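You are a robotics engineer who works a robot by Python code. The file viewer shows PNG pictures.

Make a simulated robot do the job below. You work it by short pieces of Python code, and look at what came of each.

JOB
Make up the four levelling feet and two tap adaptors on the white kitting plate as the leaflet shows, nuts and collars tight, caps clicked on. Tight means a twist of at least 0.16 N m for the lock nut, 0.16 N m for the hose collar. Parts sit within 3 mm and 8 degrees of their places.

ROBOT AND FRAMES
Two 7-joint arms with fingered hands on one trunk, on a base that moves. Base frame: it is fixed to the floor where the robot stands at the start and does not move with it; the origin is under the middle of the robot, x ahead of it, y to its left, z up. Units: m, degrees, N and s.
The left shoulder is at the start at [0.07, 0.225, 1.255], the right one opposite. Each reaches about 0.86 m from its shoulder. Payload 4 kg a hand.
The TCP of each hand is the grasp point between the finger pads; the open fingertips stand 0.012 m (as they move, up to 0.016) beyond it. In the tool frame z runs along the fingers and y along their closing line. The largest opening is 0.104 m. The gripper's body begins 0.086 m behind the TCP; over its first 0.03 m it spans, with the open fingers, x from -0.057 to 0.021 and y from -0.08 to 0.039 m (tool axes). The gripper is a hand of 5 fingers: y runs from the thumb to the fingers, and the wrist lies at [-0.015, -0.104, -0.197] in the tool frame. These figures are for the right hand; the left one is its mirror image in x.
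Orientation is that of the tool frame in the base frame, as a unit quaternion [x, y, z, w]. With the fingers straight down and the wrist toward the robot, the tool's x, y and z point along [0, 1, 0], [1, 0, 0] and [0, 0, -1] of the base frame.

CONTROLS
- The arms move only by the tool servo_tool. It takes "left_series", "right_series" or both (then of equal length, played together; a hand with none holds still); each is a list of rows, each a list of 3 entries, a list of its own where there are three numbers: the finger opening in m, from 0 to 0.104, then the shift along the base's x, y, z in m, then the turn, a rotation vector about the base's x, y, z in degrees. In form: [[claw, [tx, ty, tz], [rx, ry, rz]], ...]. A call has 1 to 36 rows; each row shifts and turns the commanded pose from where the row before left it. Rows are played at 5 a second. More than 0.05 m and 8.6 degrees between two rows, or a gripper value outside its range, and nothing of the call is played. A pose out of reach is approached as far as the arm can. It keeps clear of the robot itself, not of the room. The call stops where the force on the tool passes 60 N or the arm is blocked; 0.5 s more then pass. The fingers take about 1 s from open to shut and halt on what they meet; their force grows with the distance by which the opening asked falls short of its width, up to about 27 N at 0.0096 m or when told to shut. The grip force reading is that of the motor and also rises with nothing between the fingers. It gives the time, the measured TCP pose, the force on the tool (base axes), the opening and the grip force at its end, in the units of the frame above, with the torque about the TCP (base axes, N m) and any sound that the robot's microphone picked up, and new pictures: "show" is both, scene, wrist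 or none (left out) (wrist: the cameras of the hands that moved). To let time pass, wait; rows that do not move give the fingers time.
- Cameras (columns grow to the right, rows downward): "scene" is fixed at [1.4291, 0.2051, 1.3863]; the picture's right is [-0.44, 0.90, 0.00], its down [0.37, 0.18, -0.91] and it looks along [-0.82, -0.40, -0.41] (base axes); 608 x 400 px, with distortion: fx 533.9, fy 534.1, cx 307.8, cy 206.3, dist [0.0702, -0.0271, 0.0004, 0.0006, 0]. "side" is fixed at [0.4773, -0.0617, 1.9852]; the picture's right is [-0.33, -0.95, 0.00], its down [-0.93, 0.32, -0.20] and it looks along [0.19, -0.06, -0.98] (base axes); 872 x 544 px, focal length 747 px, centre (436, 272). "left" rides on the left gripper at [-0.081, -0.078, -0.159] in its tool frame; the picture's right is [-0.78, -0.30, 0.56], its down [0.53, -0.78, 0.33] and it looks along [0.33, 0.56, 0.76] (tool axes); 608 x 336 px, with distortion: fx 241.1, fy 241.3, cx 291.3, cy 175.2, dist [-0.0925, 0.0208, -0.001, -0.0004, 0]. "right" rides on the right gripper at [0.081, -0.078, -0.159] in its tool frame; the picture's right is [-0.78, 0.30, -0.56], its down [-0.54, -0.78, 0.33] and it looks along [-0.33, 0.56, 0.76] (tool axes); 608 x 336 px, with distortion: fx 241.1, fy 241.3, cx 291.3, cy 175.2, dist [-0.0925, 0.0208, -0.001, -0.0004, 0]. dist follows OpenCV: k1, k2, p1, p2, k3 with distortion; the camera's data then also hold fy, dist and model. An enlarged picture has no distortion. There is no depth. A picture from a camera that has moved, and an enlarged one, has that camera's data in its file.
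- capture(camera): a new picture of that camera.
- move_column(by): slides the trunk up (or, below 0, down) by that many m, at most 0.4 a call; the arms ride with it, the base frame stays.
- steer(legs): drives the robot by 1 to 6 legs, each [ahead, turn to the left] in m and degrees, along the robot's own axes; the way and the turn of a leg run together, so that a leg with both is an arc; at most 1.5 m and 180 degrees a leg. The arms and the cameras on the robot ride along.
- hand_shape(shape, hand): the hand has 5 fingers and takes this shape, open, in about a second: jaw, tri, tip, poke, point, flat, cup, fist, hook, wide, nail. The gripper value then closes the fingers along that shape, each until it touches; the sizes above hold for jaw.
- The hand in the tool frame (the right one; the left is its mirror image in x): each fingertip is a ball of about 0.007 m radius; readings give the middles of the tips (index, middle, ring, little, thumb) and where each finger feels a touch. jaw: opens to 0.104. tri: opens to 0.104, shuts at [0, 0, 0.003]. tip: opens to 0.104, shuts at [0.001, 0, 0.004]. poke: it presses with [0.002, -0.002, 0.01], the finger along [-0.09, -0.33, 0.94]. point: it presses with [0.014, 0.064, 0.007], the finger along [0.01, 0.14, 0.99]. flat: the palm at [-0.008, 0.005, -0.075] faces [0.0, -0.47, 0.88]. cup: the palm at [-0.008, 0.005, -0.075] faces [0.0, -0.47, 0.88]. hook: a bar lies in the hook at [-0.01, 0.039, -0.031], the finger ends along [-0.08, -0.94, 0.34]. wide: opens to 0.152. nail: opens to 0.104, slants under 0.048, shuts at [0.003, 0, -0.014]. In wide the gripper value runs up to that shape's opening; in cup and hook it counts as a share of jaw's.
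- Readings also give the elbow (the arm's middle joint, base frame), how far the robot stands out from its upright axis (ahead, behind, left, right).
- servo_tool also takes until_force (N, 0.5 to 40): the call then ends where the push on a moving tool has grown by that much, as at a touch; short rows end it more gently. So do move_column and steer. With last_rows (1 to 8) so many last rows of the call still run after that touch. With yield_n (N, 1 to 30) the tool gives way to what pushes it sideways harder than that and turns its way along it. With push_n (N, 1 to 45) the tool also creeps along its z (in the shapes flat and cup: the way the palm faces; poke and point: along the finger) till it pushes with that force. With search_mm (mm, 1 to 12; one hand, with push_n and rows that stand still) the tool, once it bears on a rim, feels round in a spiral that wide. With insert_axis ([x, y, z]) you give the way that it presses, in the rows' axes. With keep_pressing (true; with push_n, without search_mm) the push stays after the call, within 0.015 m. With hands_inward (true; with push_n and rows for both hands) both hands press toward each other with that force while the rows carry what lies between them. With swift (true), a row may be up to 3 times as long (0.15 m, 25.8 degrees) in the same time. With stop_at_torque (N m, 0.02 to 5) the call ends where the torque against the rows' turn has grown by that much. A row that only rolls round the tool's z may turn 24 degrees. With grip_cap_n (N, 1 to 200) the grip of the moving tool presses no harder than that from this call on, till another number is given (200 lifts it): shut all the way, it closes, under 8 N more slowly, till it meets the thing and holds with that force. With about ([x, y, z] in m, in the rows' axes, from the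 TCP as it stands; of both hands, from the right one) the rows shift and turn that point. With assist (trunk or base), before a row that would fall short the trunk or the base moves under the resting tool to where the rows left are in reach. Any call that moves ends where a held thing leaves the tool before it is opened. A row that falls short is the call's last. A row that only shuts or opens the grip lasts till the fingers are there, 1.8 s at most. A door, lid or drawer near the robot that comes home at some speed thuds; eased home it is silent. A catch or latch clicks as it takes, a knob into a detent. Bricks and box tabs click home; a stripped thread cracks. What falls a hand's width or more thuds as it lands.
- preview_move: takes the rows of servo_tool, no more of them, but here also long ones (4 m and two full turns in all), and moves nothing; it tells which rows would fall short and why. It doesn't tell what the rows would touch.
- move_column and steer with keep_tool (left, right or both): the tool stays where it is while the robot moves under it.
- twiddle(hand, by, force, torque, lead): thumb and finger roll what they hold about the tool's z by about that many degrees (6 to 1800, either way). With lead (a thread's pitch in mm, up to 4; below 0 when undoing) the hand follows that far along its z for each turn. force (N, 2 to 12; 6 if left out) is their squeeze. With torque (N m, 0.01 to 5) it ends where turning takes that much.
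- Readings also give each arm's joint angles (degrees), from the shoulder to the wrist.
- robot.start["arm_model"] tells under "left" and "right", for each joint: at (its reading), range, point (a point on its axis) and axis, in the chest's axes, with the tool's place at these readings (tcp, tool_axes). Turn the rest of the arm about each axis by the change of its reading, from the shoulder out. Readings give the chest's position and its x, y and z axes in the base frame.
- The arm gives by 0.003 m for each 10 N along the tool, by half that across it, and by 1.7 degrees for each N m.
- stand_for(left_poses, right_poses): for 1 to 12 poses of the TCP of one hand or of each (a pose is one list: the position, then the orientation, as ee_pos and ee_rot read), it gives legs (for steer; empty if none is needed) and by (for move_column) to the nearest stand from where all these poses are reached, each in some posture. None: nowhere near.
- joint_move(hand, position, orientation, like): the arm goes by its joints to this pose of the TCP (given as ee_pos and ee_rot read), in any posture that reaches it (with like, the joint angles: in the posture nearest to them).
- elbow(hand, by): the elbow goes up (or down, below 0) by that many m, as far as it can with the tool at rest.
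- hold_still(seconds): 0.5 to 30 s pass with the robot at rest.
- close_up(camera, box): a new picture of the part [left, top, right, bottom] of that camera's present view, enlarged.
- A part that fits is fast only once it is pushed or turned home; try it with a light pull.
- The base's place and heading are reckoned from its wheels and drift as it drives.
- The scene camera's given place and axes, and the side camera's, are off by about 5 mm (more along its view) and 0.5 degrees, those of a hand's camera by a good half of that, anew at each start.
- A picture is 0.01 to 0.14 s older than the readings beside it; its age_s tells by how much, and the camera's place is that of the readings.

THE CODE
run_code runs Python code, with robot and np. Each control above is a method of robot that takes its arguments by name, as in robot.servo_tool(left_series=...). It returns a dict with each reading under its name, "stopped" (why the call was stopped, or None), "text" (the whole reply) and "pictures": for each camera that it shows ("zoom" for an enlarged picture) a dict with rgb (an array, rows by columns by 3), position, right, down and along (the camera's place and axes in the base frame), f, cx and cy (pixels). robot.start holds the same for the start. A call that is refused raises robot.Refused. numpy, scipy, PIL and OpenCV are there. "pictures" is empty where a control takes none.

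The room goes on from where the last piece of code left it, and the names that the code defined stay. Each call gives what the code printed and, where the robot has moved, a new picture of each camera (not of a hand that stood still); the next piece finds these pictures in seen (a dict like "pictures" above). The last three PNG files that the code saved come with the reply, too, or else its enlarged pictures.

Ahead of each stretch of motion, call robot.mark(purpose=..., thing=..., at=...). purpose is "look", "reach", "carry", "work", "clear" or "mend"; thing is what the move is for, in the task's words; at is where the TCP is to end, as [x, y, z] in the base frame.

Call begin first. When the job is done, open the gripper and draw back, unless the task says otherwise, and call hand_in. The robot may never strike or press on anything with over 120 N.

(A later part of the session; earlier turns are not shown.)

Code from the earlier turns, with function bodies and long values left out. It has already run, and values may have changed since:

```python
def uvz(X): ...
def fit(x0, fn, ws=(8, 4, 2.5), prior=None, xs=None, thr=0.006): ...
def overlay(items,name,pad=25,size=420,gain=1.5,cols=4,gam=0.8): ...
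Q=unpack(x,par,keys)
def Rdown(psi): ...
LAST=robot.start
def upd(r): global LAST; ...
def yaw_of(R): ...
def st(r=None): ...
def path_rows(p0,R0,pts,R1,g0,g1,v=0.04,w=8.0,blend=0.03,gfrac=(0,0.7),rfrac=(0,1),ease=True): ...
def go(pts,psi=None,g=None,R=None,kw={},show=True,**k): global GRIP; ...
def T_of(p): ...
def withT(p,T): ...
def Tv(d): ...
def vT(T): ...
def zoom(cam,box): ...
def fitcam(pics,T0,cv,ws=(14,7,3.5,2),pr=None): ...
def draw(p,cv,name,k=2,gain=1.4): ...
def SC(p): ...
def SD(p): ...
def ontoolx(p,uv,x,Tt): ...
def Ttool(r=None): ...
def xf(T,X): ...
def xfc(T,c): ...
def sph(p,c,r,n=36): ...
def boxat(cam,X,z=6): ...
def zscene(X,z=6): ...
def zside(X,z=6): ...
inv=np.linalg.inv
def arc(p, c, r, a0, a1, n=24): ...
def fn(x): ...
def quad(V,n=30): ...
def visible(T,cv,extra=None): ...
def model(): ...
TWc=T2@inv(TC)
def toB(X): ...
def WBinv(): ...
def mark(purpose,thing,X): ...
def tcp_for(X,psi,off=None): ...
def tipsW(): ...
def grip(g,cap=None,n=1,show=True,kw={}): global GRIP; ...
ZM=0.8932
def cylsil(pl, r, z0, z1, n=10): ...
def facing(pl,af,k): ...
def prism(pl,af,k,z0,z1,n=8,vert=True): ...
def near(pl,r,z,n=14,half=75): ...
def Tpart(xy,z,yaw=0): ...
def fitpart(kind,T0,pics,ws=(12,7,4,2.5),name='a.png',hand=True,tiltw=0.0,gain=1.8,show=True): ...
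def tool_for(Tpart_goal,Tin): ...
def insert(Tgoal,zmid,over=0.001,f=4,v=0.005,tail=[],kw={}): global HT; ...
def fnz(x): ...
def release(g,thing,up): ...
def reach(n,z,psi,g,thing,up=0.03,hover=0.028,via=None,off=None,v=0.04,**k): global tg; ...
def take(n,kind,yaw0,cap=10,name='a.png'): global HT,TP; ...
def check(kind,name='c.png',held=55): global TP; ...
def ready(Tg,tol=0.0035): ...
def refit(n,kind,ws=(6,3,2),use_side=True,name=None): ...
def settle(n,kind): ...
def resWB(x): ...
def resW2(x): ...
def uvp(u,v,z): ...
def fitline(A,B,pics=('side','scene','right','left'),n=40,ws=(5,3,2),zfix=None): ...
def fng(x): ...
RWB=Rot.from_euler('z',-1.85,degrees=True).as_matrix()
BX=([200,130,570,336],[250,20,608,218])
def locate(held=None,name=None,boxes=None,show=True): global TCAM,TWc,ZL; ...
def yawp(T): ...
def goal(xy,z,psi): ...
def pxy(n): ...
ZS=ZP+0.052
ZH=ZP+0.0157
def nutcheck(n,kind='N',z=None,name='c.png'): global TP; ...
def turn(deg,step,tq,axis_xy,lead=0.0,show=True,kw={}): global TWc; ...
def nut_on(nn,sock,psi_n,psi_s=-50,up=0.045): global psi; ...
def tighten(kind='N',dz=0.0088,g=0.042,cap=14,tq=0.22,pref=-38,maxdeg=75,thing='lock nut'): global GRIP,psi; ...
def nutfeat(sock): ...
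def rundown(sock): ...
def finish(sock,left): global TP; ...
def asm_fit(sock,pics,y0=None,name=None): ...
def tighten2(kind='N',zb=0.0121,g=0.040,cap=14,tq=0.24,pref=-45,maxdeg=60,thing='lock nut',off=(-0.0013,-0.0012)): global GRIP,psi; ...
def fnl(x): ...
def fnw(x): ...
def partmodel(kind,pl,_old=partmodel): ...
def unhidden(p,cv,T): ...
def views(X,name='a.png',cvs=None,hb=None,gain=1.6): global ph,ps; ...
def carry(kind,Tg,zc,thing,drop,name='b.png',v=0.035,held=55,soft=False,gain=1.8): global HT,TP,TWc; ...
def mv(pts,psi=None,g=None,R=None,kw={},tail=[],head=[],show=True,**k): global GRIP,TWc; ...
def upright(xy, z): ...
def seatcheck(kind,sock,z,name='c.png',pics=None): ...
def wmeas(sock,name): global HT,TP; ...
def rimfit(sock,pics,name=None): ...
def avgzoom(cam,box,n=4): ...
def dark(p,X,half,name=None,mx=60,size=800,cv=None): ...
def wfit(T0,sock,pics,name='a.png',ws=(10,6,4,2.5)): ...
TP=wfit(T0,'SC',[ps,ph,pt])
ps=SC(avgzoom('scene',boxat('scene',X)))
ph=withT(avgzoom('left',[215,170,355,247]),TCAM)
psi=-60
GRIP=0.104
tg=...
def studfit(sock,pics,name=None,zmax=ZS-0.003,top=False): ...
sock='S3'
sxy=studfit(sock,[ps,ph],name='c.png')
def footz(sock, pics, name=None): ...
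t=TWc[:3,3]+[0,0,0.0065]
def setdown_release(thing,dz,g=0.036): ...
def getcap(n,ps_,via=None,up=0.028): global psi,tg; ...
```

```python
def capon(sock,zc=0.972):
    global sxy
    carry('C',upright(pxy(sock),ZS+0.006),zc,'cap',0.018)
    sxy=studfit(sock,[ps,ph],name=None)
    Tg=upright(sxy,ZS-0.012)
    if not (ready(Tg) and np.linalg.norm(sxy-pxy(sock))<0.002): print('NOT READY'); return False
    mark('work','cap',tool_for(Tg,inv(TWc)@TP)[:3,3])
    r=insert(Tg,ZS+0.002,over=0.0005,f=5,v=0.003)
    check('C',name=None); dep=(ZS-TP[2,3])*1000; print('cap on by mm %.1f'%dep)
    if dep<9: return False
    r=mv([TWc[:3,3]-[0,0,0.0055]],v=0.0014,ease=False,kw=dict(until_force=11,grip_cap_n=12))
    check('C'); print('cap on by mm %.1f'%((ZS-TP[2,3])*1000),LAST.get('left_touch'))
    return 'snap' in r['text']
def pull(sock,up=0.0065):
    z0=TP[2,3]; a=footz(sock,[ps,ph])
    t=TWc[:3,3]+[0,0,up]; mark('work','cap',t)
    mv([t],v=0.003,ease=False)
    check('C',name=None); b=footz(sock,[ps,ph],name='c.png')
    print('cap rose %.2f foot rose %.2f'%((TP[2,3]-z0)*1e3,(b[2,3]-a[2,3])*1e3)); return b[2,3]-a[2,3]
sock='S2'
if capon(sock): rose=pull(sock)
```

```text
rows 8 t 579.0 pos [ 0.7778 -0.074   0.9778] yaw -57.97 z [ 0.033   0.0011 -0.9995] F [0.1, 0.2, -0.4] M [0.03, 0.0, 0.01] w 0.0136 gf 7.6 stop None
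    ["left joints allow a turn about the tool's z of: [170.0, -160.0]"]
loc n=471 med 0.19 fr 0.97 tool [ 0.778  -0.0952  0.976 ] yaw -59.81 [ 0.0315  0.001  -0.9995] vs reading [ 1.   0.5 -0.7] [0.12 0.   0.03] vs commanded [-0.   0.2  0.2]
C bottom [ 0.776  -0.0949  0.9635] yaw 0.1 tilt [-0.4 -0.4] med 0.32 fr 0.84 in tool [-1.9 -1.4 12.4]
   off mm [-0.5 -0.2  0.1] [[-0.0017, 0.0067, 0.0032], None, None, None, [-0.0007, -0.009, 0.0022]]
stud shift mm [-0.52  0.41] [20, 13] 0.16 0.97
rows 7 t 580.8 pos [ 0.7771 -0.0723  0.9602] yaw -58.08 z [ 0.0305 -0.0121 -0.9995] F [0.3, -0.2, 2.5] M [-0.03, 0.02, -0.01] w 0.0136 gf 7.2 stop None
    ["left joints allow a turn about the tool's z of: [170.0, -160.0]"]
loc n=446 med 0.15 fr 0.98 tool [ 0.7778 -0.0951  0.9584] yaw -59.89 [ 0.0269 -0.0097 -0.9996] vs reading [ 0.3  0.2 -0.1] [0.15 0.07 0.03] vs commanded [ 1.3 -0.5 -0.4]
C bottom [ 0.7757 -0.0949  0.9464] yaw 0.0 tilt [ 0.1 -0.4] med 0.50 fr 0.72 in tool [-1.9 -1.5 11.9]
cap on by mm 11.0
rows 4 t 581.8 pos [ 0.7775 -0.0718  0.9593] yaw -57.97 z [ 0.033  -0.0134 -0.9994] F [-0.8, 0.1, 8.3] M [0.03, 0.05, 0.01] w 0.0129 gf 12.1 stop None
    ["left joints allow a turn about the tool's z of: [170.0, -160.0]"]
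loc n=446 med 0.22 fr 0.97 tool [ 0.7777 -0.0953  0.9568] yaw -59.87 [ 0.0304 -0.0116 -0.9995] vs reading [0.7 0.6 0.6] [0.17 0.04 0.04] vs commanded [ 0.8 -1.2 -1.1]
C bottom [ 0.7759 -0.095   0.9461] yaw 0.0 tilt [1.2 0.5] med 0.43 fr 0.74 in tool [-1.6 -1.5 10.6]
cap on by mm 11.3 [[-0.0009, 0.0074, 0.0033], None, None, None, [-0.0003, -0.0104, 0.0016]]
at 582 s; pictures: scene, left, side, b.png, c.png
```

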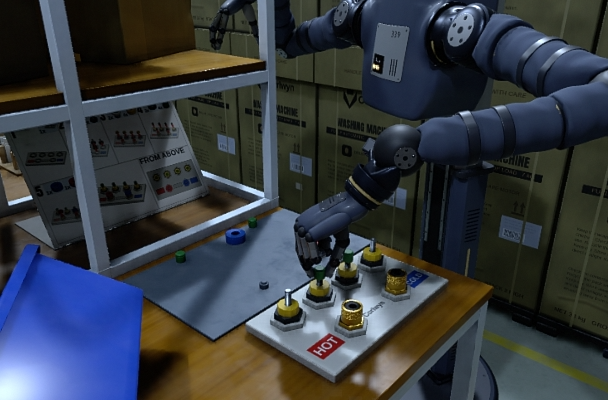

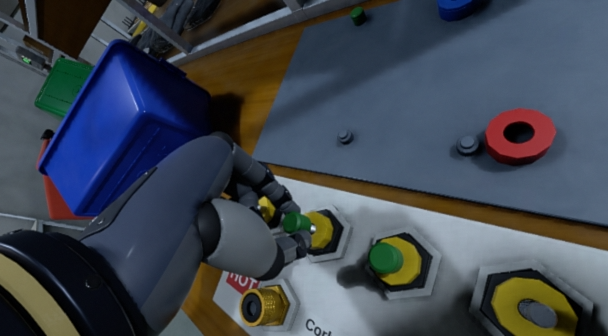

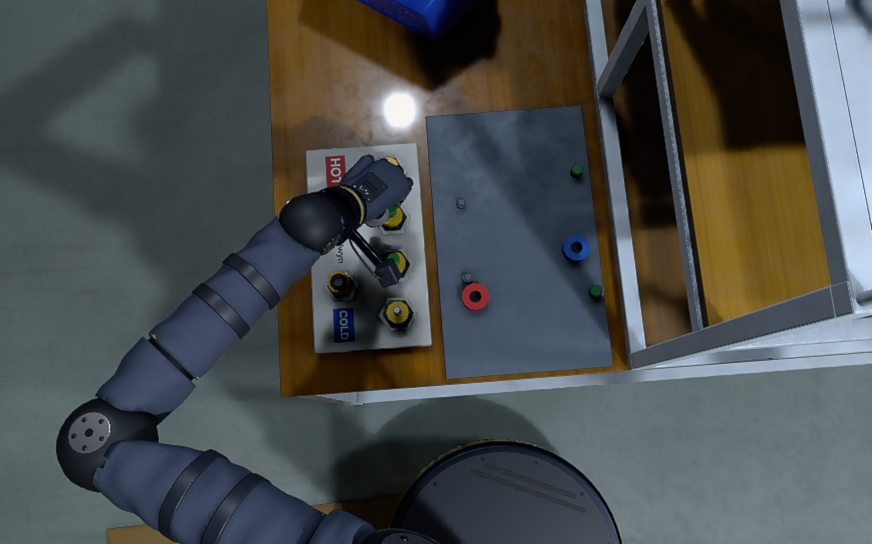

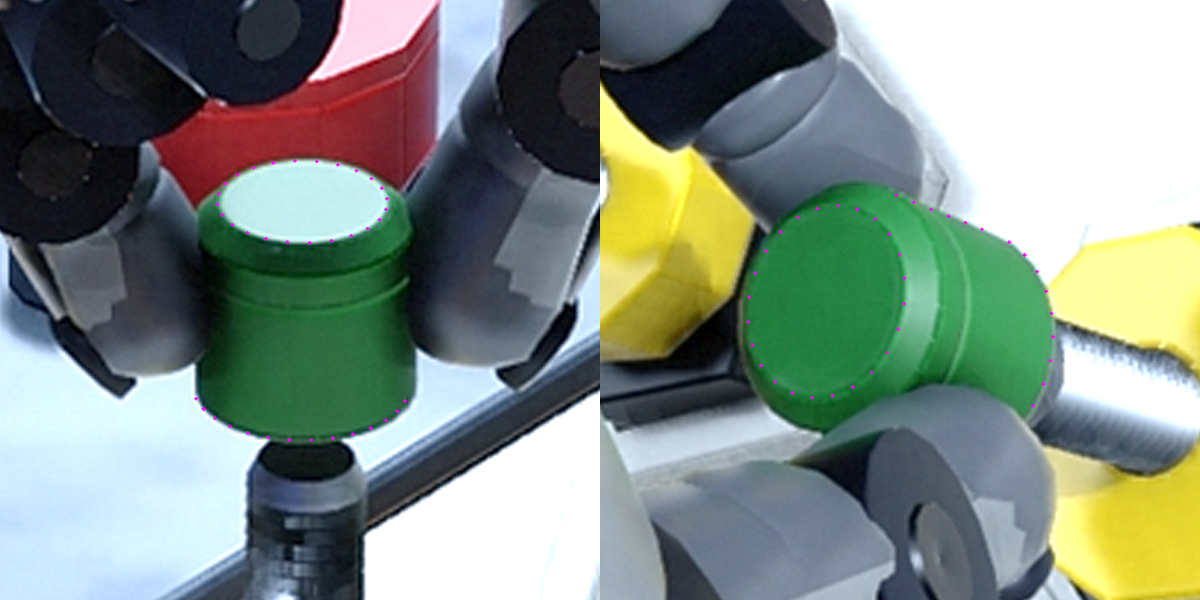

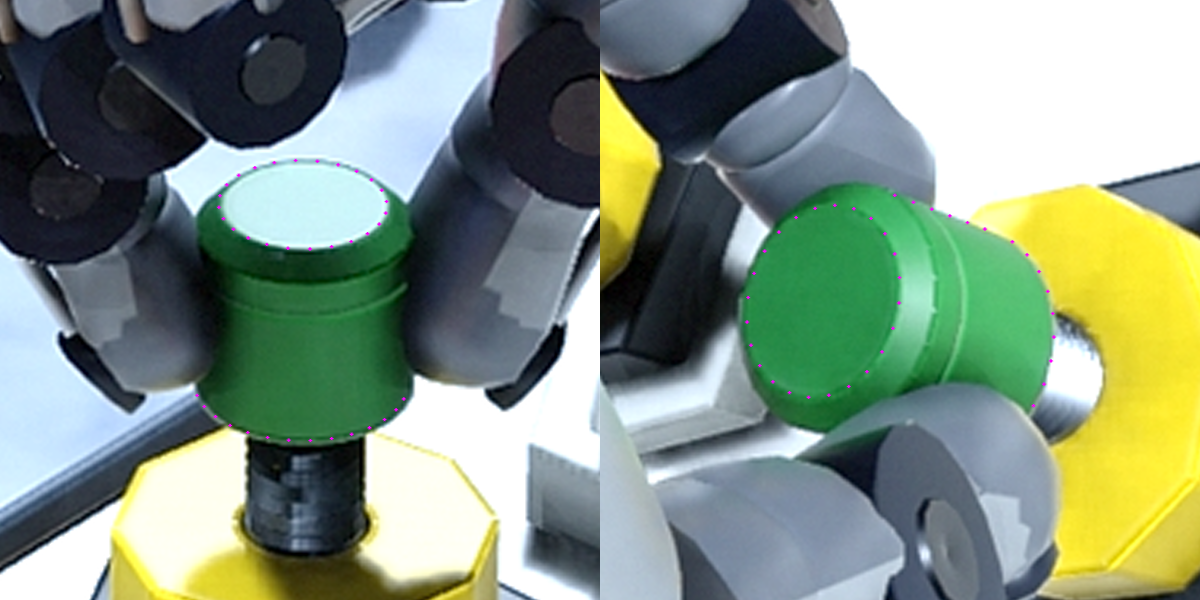

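```python
t=TWc[:3,3]-[0,0,0.002]; mark('work','cap',t)
r=mv([t],v=0.0011,ease=False,kw=dict(until_force=6))
check('C'); print('cap on by mm %.1f'%((ZS-TP[2,3])*1000),LAST.get('left_touch'))
if 'snap' in r['text']: rose=pull(sock,0.007)
```

```text
rows 2 t 582.7 pos [ 0.7786 -0.0731  0.9576] yaw -57.97 z [ 0.033  -0.0134 -0.9994] F [-0.4, 0.4, 10.6] M [-0.02, 0.0, 0.01] w 0.0129 gf 12.2 stop None
    ["left joints allow a turn about the tool's z of: [170.0, -160.0]", 'heard: snap']
loc n=436 med 0.16 fr 0.98 tool [ 0.7778 -0.0952  0.9554] yaw -59.85 [ 0.0308 -0.0124 -0.9994] vs reading [-0.2  0.9 -0.4] [0.1  0.06 0.06] vs commanded [-0.1  0.3 -0.7]
C bottom [ 0.7761 -0.0947  0.9452] yaw 0.1 tilt [0.4 0.1] med 0.53 fr 0.72 in tool [-1.4 -1.6 10.1]
cap on by mm 12.2 [[-0.001, 0.0075, 0.0035], None, None, None, [0.0003, -0.0105, 0.0021]]
nut bottom over ZH mm 0.36 xy [-0.3  0.4] med 0.45 fr 0.87
rows 3 t 583.5 pos [ 0.7774 -0.0723  0.9578] yaw -58.07 z [ 0.0256 -0.0093 -0.9996] F [0.6, 0.3, 2.3] M [-0.02, -0.02, 0.01] w 0.0129 gf 11.9 stop None
    ["left joints allow a turn about the tool's z of: [170.0, -160.0]"]
loc n=437 med 0.18 fr 0.97 tool [ 0.7774 -0.0952  0.9566] yaw -59.90 [ 0.0264 -0.0094 -0.9996] vs reading [ 0.3  0.7 -0.4] [ 0.05  0.12 -0.03] vs commanded [-0.4  0.  -5.8]
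C bottom [ 0.7759 -0.0947  0.9453] yaw -0.0 tilt [0.2 0.3] med 0.47 fr 0.73 in tool [-1.3 -1.5 11.2]
nut bottom over ZH mm 0.42 xy [-0.5  0.4] med 0.42 fr 0.83
cap rose 0.09 foot rose 0.06
at 584 s; pictures: scene, side, c.png
```

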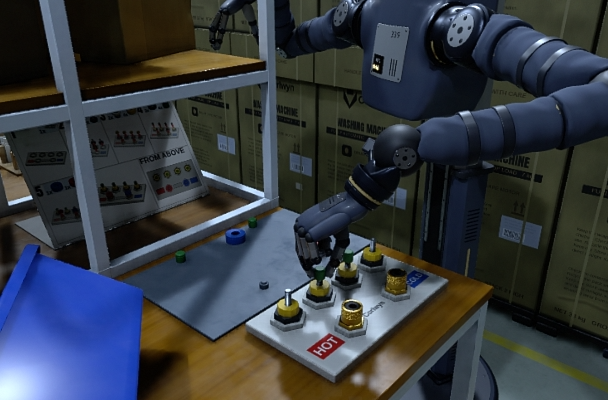

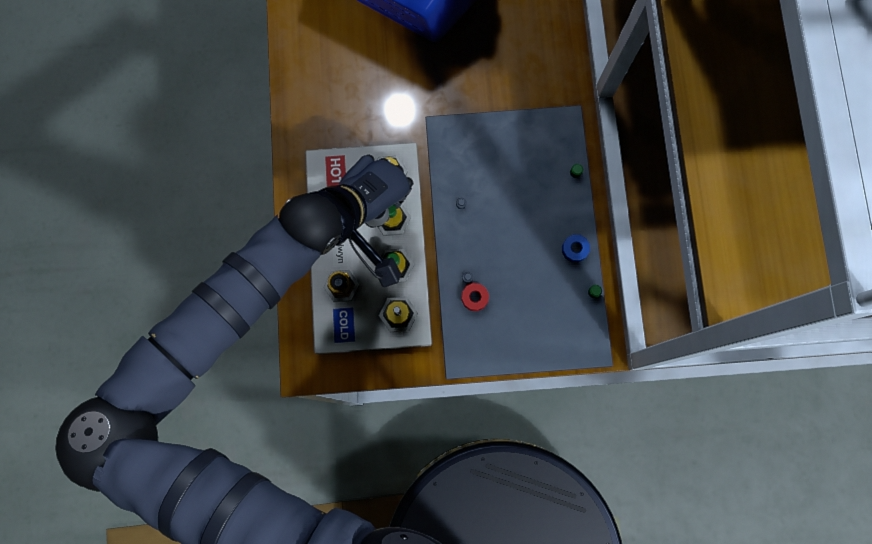

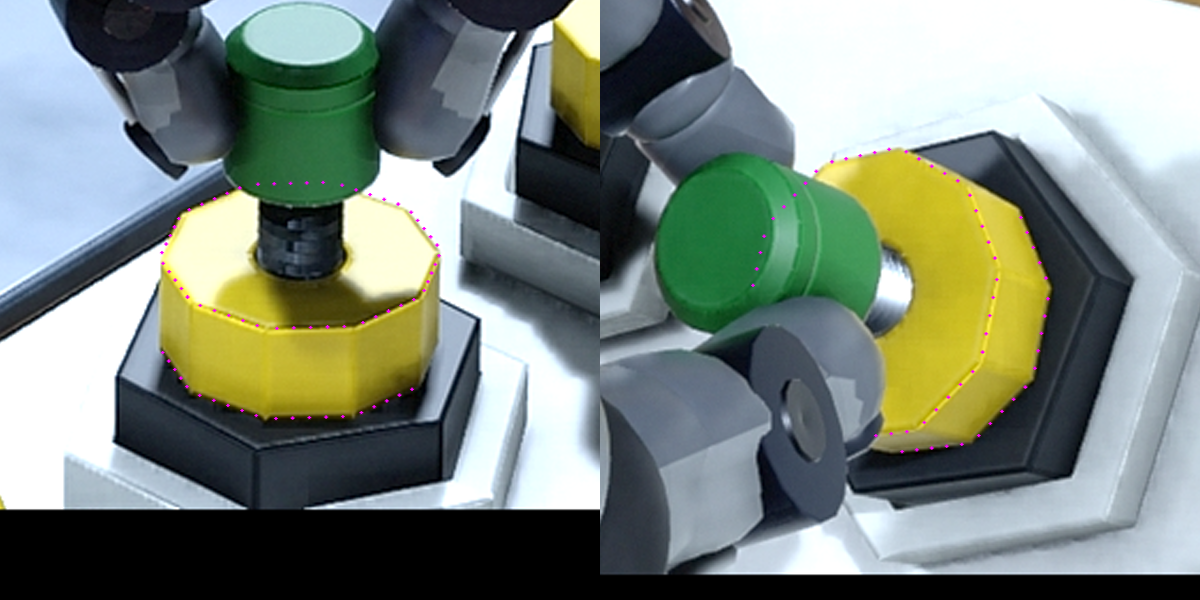

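```python
rose=pull(sock,0.0038)
```

```text
nut bottom over ZH mm 0.42 xy [-0.5  0.4] med 0.42 fr 0.83
rows 2 t 584.4 pos [ 0.779  -0.0729  0.9609] yaw -58.07 z [ 0.0256 -0.0093 -0.9996] F [0.4, -0.3, -0.7] M [-0.01, -0.02, 0.02] w 0.0128 gf 12.1 stop None
    ["left joints allow a turn about the tool's z of: [170.0, -160.0]"]
loc n=444 med 0.14 fr 0.98 tool [ 0.7775 -0.0947  0.9594] yaw -59.91 [ 0.0256 -0.0095 -0.9996] vs reading [-0.4  0.1 -0.3] [0.07 0.05 0.01] vs commanded [ 0.1  0.5 -1. ]
C bottom [ 0.7758 -0.0944  0.9478] yaw -0.0 tilt [0.2 0.4] med 0.45 fr 0.80 in tool [-1.6 -1.4 11.6]
nut bottom over ZH mm 2.84 xy [-0.6  0.6] med 0.43 fr 0.82
cap rose 2.48 foot rose 2.41
at 584 s; pictures: scene, side, c.png
```

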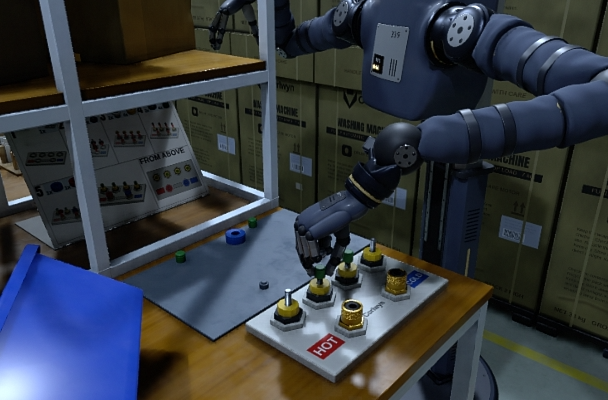

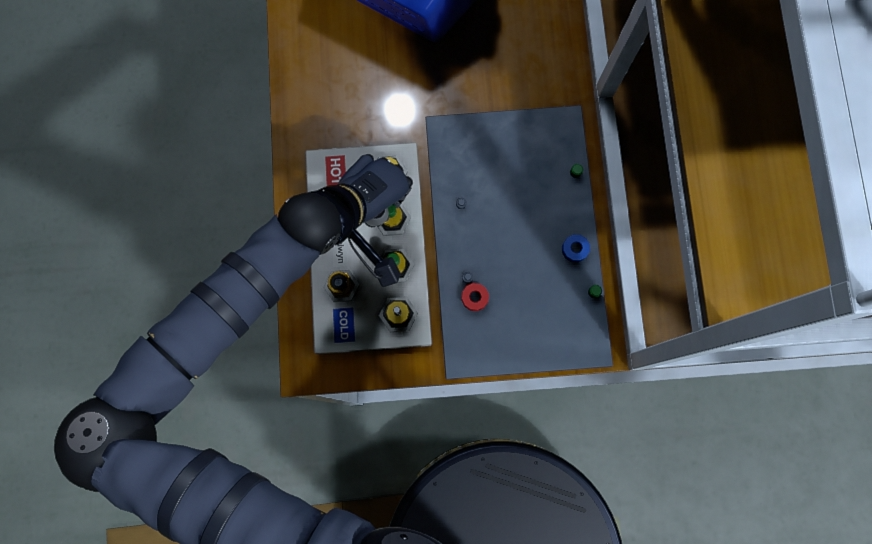

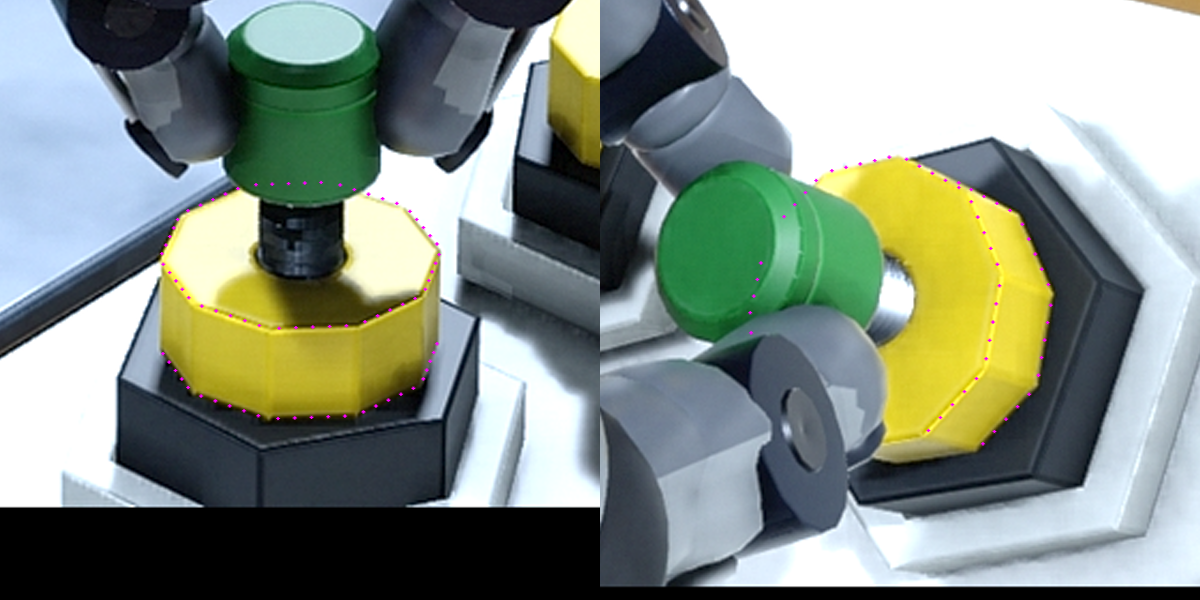

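```python
for n,pp in [('C3',-60),('C4',-70),('C4',-78),('blue',-52),('blue',-82),('red',-55),('red',-85),('red',-25)]:
    X=np.r_[Q[n][:2],ZM+0.0095]; t=tcp_for(X,pp); R_=Rdown(pp)
    g=0.036 if n[0]=='C' else 0.056
    pts={'part':X,'cam':t+R_@[-0.081,-0.078,-0.159],'idx':t+R_@[0,g/2+0.016,0.004],'thumb':t+R_@[0,-g/2-0.018,0.004],'knuck':t+R_@[-0.01,0.055,-0.05],'little':t+R_@[0.058,0.04,-0.03],'wrist':t+R_@[0.015,-0.104,-0.197]}
    print(n,pp,{k:np.round(uvz(v),3).tolist() for k,v in pts.items()})
print('G2',uvz(np.r_[Q['G2'],0.9]))
def pv(pts,psi):
    rows=path_rows(TWc[:3,3],TWc[:3,:3],pts,Rdown(psi),GRIP,GRIP)
    rows=[[r[0],[float(a) for a in RWB.T@r[1]],[float(a) for a in RWB.T@r[2]]] for r in rows]
    print(robot.preview_move(left_series=rows)['text'][:400])
t=tcp_for(np.r_[Q['C3'],ZM+0.0095],-60)
pv([TWc[:3,3]+[0,0,0.028],np.r_[t[:2],0.96],t],-60)
```

```text
C3 -60 {'part': [0.83, -0.178, 0.903], 'cam': [0.719, -0.18, 1.065], 'idx': [0.855, -0.202, 0.902], 'thumb': [0.806, -0.153, 0.902], 'knuck': [0.863, -0.224, 0.956], 'little': [0.9, -0.166, 0.936], 'wrist': [0.768, -0.094, 1.103]}
C4 -70 {'part': [0.643, -0.184, 0.903], 'cam': [0.533, -0.167, 1.065], 'idx': [0.663, -0.213, 0.902], 'thumb': [0.624, -0.155, 0.902], 'knuck': [0.667, -0.236, 0.956], 'little': [0.715, -0.184, 0.936], 'wrist': [0.597, -0.091, 1.103]}
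C4 -78 {'part': [0.643, -0.184, 0.903], 'cam': [0.537, -0.152, 1.065], 'idx': [0.659, -0.215, 0.902], 'thumb': [0.628, -0.153, 0.902], 'knuck': [0.66, -0.238, 0.956], 'little': [0.714, -0.194, 0.936], 'wrist': [0.611, -0.085, 1.103]}
blue -52 {'part': [0.71, -0.163, 0.903], 'cam': [0.6, -0.18, 1.065], 'idx': [0.746, -0.19, 0.902], 'thumb': [0.674, -0.135, 0.902], 'knuck': [0.749, -0.204, 0.956], 'little': [0.778, -0.141, 0.936], 'wrist': [0.637, -0.088, 1.103]}
blue -82 {'part': [0.71, -0.163, 0.903], 'cam': [0.606, -0.123, 1.065], 'idx': [0.728, -0.204, 0.902], 'thumb': [0.693, -0.121, 0.902], 'knuck': [0.723, -0.218, 0.956], 'little': [0.78, -0.178, 0.936], 'wrist': [0.684, -0.062, 1.103]}
red -55 {'part': [0.648, -0.007, 0.903], 'cam': [0.537, -0.019, 1.065], 'idx': [0.683, -0.036, 0.902], 'thumb': [0.614, 0.022, 0.902], 'knuck': [0.684, -0.051, 0.956], 'little': [0.717, 0.011, 0.936], 'wrist': [0.579, 0.071, 1.103]}
red -85 {'part': [0.648, -0.007, 0.903], 'cam': [0.546, 0.038, 1.065], 'idx': [0.664, -0.049, 0.902], 'thumb': [0.633, 0.036, 0.902], 'knuck': [0.658, -0.063, 0.956], 'little': [0.717, -0.026, 0.936], 'wrist': [0.628, 0.095, 1.103]}
red -25 {'part': [0.648, -0.007, 0.903], 'cam': [0.558, -0.073, 1.065], 'idx': [0.692, -0.015, 0.902], 'thumb': [0.604, 0.001, 0.902], 'knuck': [0.701, -0.027, 0.956], 'little': [0.699, 0.043, 0.936], 'wrist': [0.549, 0.026, 1.103]}
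G2 [0.6793 0.0004 0.9   ]
every row is in reach
left fingertips at the last pose, as now bent (base frame): [[0.773, -0.371, 0.904], [0.774, -0.355, 0.967], [0.787, -0.344, 0.973], [0.797, -0.337, 0.978], [0.759, -0.349, 0.906]]
at 584 s; pictures: scene, side
```

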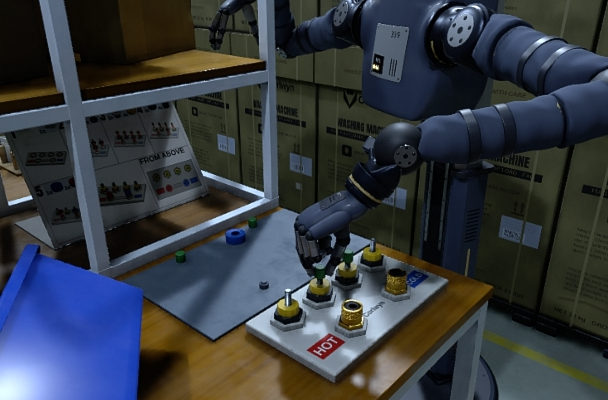

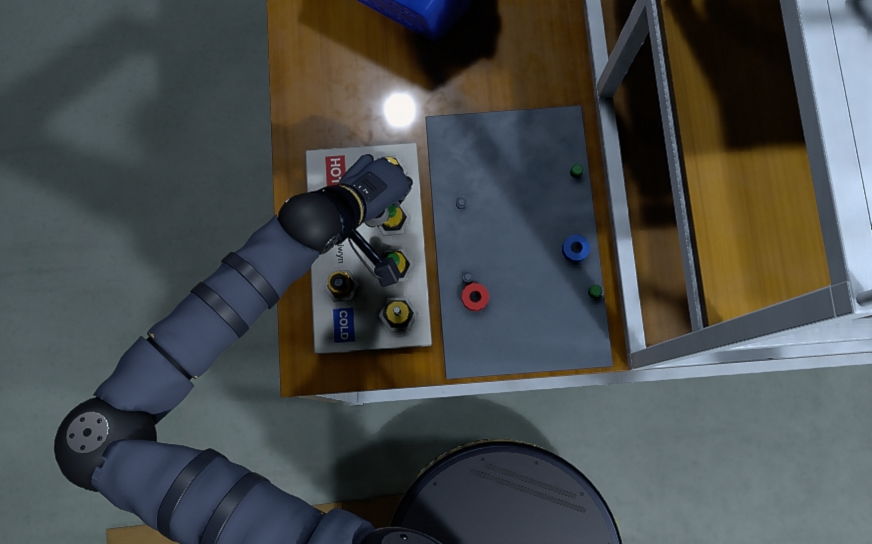

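```python
setdown_release('cap',0.0028)
getcap('C3',-60,via=0.955)
```

```text
rows 10 t 588.7 pos [ 0.7676 -0.3607  0.9353] yaw -58.31 z [ 0.0008  0.0044 -1.    ] F [0.1, -0.9, 0.8] M [0.02, 0.01, 0.02] w 0.0363 gf 0.0 stop None
    ["left joints allow a turn about the tool's z of: [70.0, -120.0]"]
loc n=115 med 0.16 fr 0.95 tool [ 0.7586 -0.3833  0.9333] yaw -60.13 [ 0.0011  0.0033 -1.    ] vs reading [0.2 0.7 0.4] [-0.01  0.1   0.  ] vs commanded [ 0.3  0.5 -0.9]
C bottom [ 0.7572 -0.3835  0.8931] yaw 0.0 tilt [ 0.7 -0.3] med 0.56 fr 0.71 in tool [-1.4 -0.5 40.1]
t 591.4 pos [ 0.7675 -0.3628  0.9082] yaw -58.31 z [-0.0005  0.0019 -1.    ] F [0.6, -1.2, 0.3] M [-0.01, 0.01, 0.01] w 0.0106 gf 3.6 stop None
    ["left joints allow a turn about the tool's z of: [70.0, -110.0]"]
   tips [[-0.0004, 0.0117, 0.0042], [0.0, -0.0161, 0.0026]]
loc n=70 med 0.05 fr 0.99 tool [ 0.7579 -0.384   0.9073] yaw -60.09 [-0.0005  0.0011 -1.    ] vs reading [-0.8  0.1  0.1] [-0.01  0.01 -0.06] vs commanded [-0.2 -0.2  1.1]
C bottom [ 0.7574 -0.3819  0.8938] yaw 0.0 tilt [ 0.8 -0.4] med 0.49 fr 0.74 in tool [ 0.7 -2.  13.5]
[[0.0005, 0.0069, 0.0045], None, None, None, [0.0023, -0.0109, 0.0033]]
at 591 s; pictures: scene, left, side, b.png, a.png
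```

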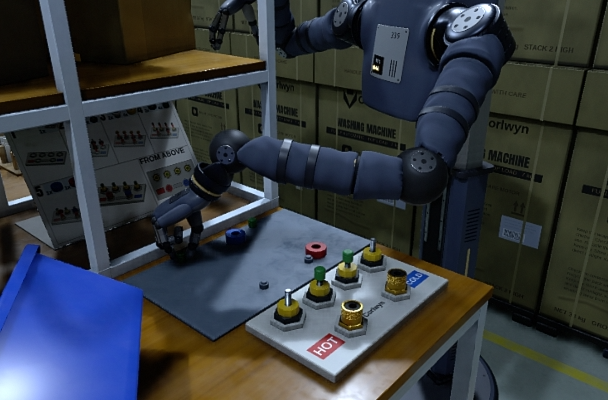

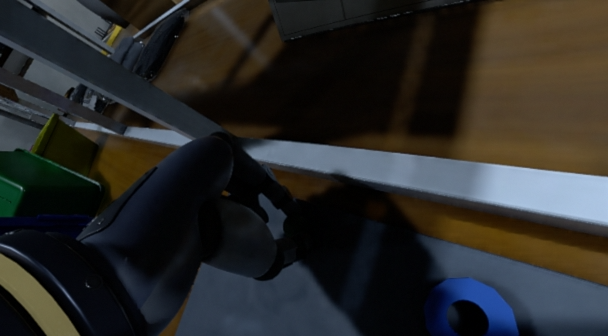

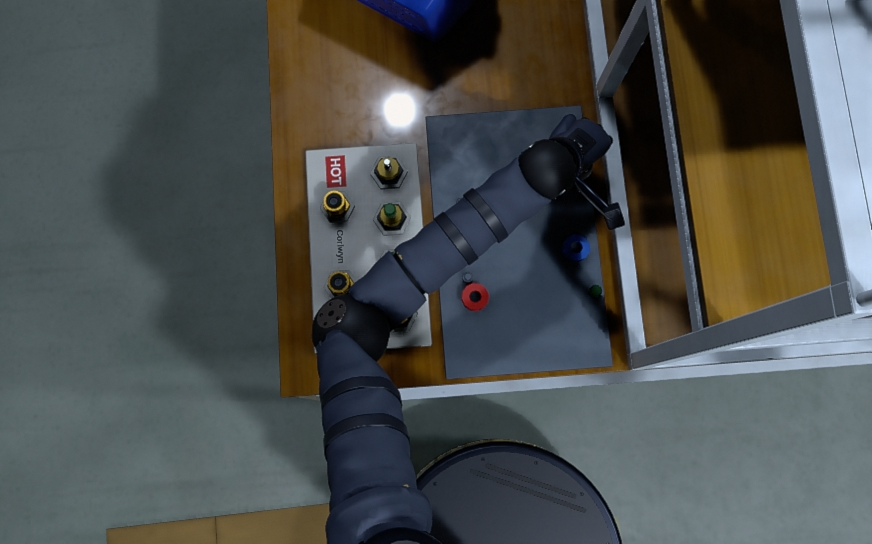

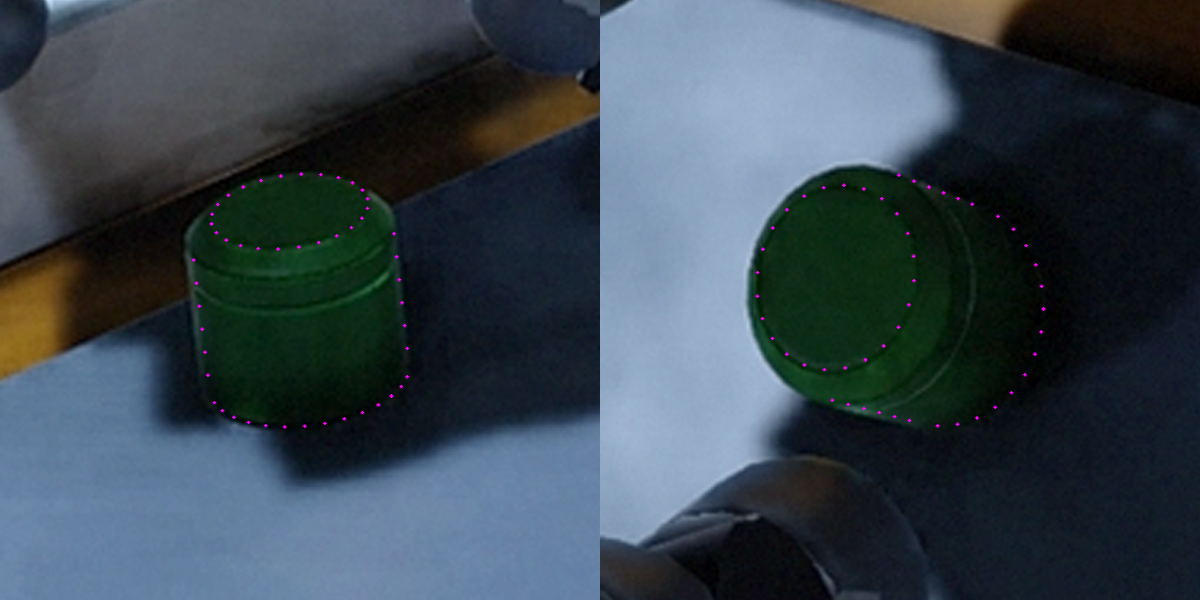

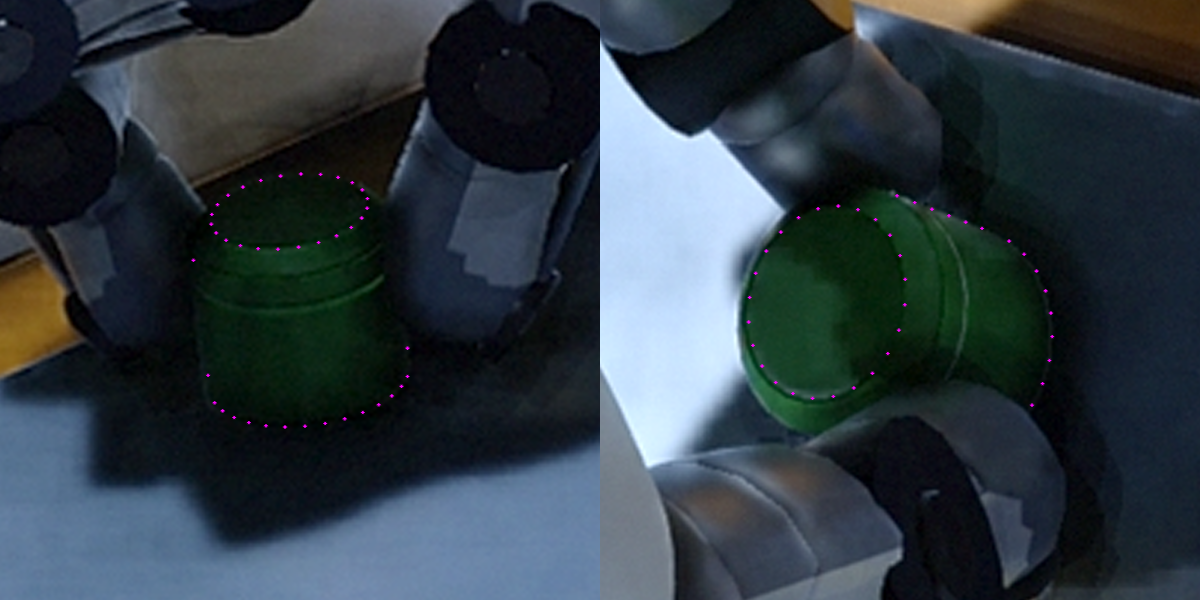

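```python
upd(robot.hold_still(seconds=0.5)); st(); print(np.array(LAST['left_fingertips'])[[0,4]].tolist(),LAST.get('left_touch'))
ps=SC(avgzoom('scene',boxat('scene',np.r_[Q['C3'],ZM+0.008]))); ph=withT(avgzoom('left',[225,175,385,263]),TCAM)
TP=fitpart('C',TP,[ps,ph],gain=2.5); HT=inv(TWc)@TP
```

```text
t 591.9 pos [ 0.7675 -0.3629  0.9082] yaw -58.31 z [-0.0005  0.0019 -1.    ] F [1.0, 0.0, 0.1] M [0.01, -0.01, 0.01] w 0.011 gf 3.1 stop None
[[-0.0004, 0.0117, 0.0042], [0.0009, -0.0171, 0.0022]] [[0.0005, 0.0069, 0.0044], None, None, None, [0.0016, -0.0112, 0.0028]]
C bottom [ 0.7574 -0.382   0.8938] yaw 0.0 tilt [0.4 0.9] med 0.54 fr 0.80 in tool [ 0.6 -2.  13.5]
at 592 s; pictures: scene, side, a.png
```

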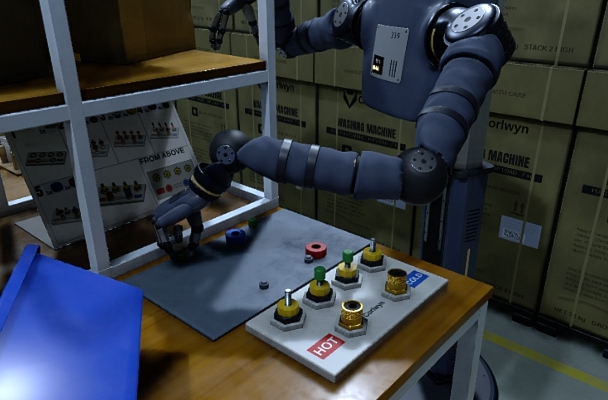

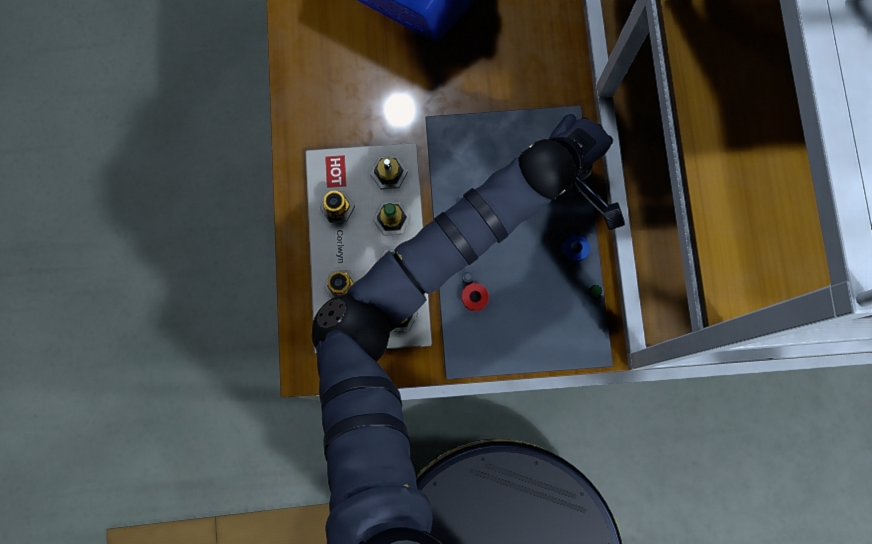

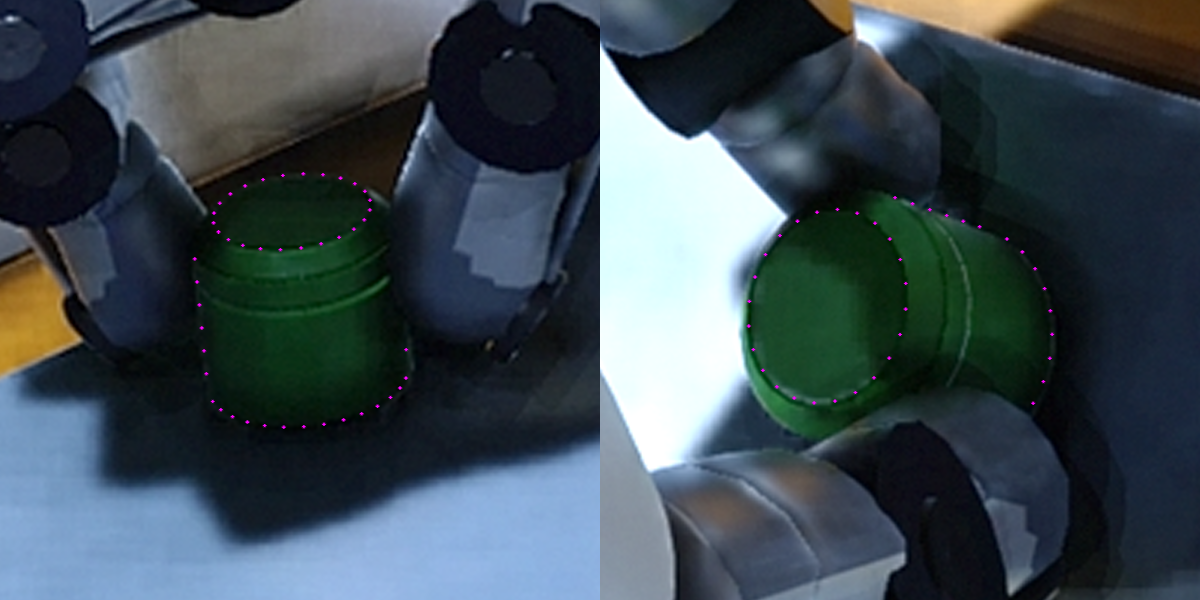

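```python
Q['C3']=TP[:2,3].copy()
tg=tcp_for(np.r_[Q['C3'],ZM+0.0092],psi,off=np.array([-0.0009,-0.0012,0.0035]))
mark('mend','cap',tg)
grip(0.026,show=False)
mv([tg],R=Rdown(psi),v=0.003,show=False)
grip(0.0,cap=7.5)
locate(boxes=BX,held=50); views(np.r_[Q['C3'],TWc[2,3]-0.015],name=None)
TP=fitpart('C',Tpart(Q['C3'],ZM),[ps,ph],gain=2.5); HT=inv(TWc)@TP; print(LAST.get('left_touch'))
```

```text
t 595.3 pos [ 0.7684 -0.3615  0.9064] yaw -57.84 z [ 0.0055 -0.0047 -1.    ] F [0.3, -1.0, -0.6] M [-0.01, 0.02, -0.03] w 0.0148 gf 7.0 stop None
    ["left joints allow a turn about the tool's z of: [70.0, -110.0]"]
   tips [[0.0003, 0.0133, 0.0031], [0.0011, -0.0134, 0.0027]]
loc n=63 med 0.06 fr 0.99 tool [ 0.7593 -0.3835  0.9047] yaw -59.61 [ 0.0034 -0.0058 -1.    ] vs reading [-0.2  0.1 -0.2] [ 0.02 -0.01 -0.03] vs commanded [ 0.5 -0.9 -1.2]
C bottom [ 0.7588 -0.3839  0.8937] yaw 0.0 tilt [ 0.8 -0.3] med 0.40 fr 0.71 in tool [-0.6  0.1 10.9]
[[-0.0008, 0.0092, 0.0034], None, None, None, [0.002, -0.0087, 0.0035]]
at 595 s; pictures: scene, left, side, a.png
```

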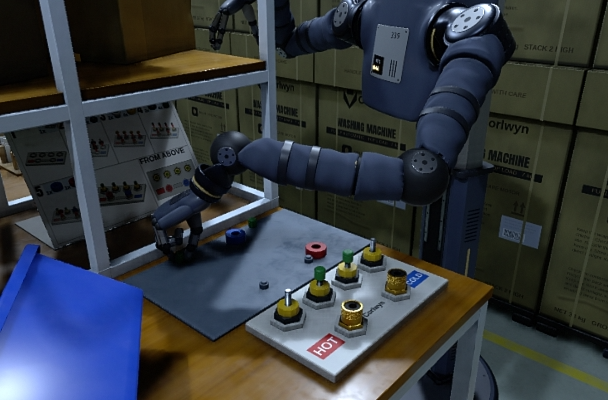

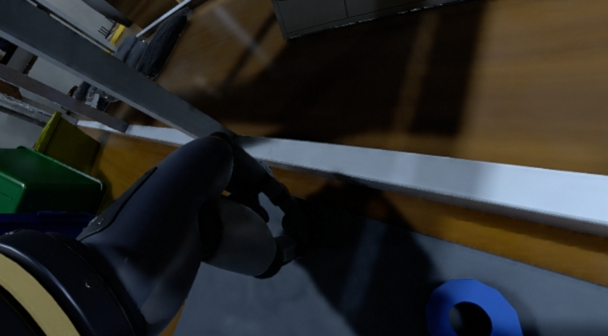

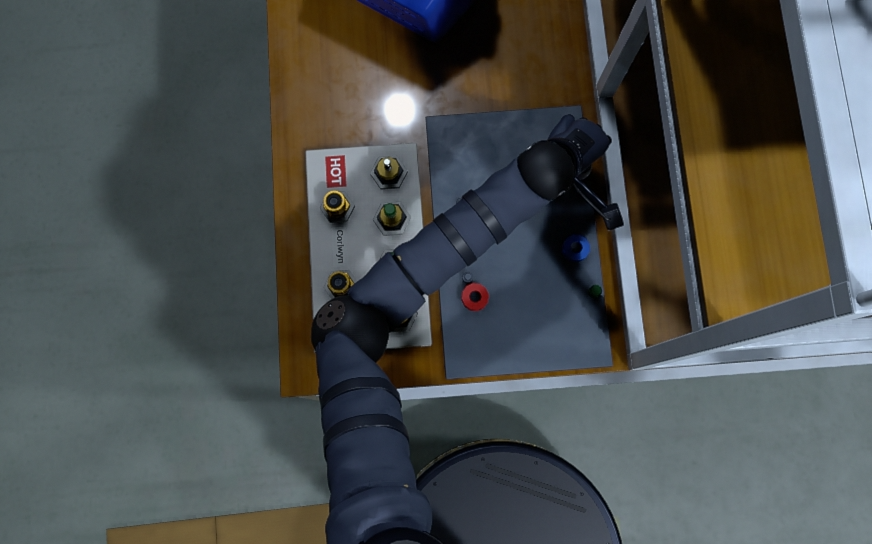

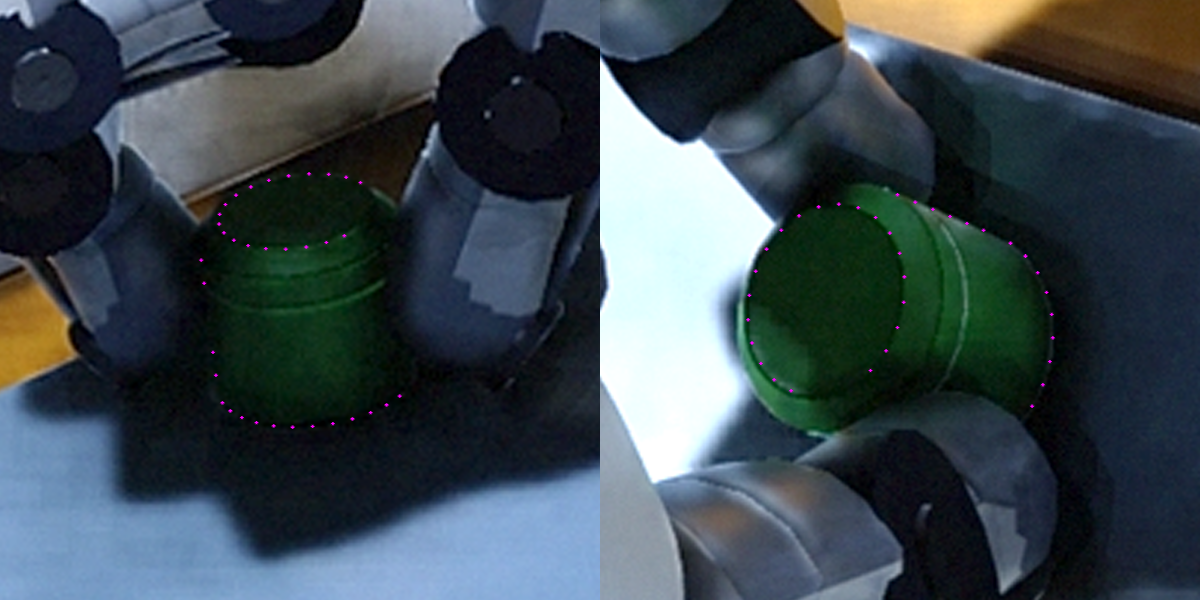

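```python
def capon(sock,zc=0.972):
    global sxy,FZ
    carry('C',upright(pxy(sock),ZS+0.006),zc,'cap',0.018)
    sxy=studfit(sock,[ps,ph],name=None)
    Tg=upright(sxy,ZS-0.012)
    if not (ready(Tg) and np.linalg.norm(sxy-pxy(sock))<0.002): print('NOT READY'); return False
    mark('work','cap',tool_for(Tg,inv(TWc)@TP)[:3,3])
    r=insert(Tg,ZS+0.002,over=0.0005,f=5,v=0.003)
    check('C',name=None); dep=(ZS-TP[2,3])*1000; print('cap on by mm %.1f'%dep)
    if dep<9: return False
    r=mv([TWc[:3,3]-[0,0,0.0085]],v=0.0018,ease=False,kw=dict(until_force=11,grip_cap_n=12)); FZ=r['left_ft_force'][2]
    check('C',name='a.png'); print('cap on by mm %.1f'%((ZS-TP[2,3])*1000),LAST.get('left_touch'))
    return 'snap' in r['text']
sock='S1'
if capon(sock): rose=pull(sock,0.00075*FZ+0.0018)
```

```text
rows 12 t 598.1 pos [ 0.8471 -0.0868  0.9757] yaw -58.21 z [ 0.0121 -0.0132 -0.9998] F [-0.5, 0.0, -0.7] M [0.0, -0.02, 0.02] w 0.0148 gf 7.4 stop None
    ["left joints allow a turn about the tool's z of: [100.0, -200.0]"]
loc n=332 med 0.16 fr 0.98 tool [ 0.8459 -0.1112  0.975 ] yaw -59.94 [ 0.0091 -0.013  -0.9999] vs reading [ 0.7  0.5 -0.5] [ 0.04  0.   -0.02] vs commanded [0.2 0.9 0.6]
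C bottom [ 0.8456 -0.1122  0.9635] yaw -0.3 tilt [0.2 0.3] med 0.29 fr 0.75 in tool [-0.8  0.5 11.5]
   off mm [0.2 0.5 0.1] [[-0.0013, 0.0083, 0.0031], None, None, None, [-0.0001, -0.008, 0.0018]]
stud shift mm [0.46 0.05] [20, 13] 0.17 0.97
rows 7 t 600.3 pos [ 0.8475 -0.0874  0.9591] yaw -58.07 z [ 0.0181 -0.0052 -0.9998] F [0.3, -0.1, 3.2] M [-0.01, -0.03, -0.02] w 0.0149 gf 7.2 stop None
    ["left joints allow a turn about the tool's z of: [100.0, -200.0]"]
loc n=292 med 0.11 fr 0.99 tool [ 0.846  -0.1117  0.9575] yaw -59.99 [ 0.0169 -0.0065 -0.9998] vs reading [ 0.1 -0.2 -0.4] [ 0.13 -0.03  0.  ] vs commanded [-0.5  0.1 -0. ]
C bottom [ 0.8456 -0.1127  0.9464] yaw -0.4 tilt [ 0.3 -0.2] med 0.39 fr 0.76 in tool [-0.9  0.5 11.1]
cap on by mm 11.0
rows 5 t 601.8 pos [ 0.8467 -0.0882  0.9561] yaw -58.07 z [ 0.0256 -0.0093 -0.9996] F [1.1, 0.6, 9.8] M [-0.02, 0.01, 0.0] w 0.0149 gf 12.0 stop None
    ["left joints allow a turn about the tool's z of: [90.0, -200.0]", 'heard: snap']
loc n=283 med 0.10 fr 0.99 tool [ 0.8457 -0.1125  0.9542] yaw -59.94 [ 0.0236 -0.0107 -0.9997] vs reading [ 0.1  0.1 -0.3] [-0.03 -0.06 -0.  ] vs commanded [ 0.1  0.  -0.3]
C bottom [ 0.8457 -0.1129  0.9451] yaw -0.3 tilt [-0.1  0.2] med 0.43 fr 0.73 in tool [-0.3  0.1  9.1]
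cap on by mm 12.3 [[-0.0016, 0.0096, 0.0035], None, None, None, [0.0007, -0.0073, 0.0027]]
nut bottom over ZH mm 0.21 xy [0.4 0.1] med 0.30 fr 0.84
rows 4 t 603.7 pos [ 0.8462 -0.0882  0.9599] yaw -58.07 z [ 0.0181 -0.0052 -0.9998] F [0.0, -0.7, -0.8] M [-0.03, 0.0, 0.02] w 0.0139 gf 11.8 stop None
    ["left joints allow a turn about the tool's z of: [100.0, -200.0]"]
loc n=289 med 0.12 fr 0.99 tool [ 0.8459 -0.112   0.9578] yaw -60.00 [ 0.0162 -0.0058 -0.9999] vs reading [ 0.6 -0.2 -0.3] [ 0.01 -0.02  0.03] vs commanded [ 0.2  0.6 -5.6]
C bottom [ 0.8454 -0.1128  0.9468] yaw -0.4 tilt [ 0.2 -0.4] med 0.37 fr 0.73 in tool [-1.   0.3 10.9]
nut bottom over ZH mm 2.04 xy [-0.1  0.4] med 0.40 fr 0.83
cap rose 1.75 foot rose 1.83
at 604 s; pictures: scene, left, side, b.png, a.png, c.png
```

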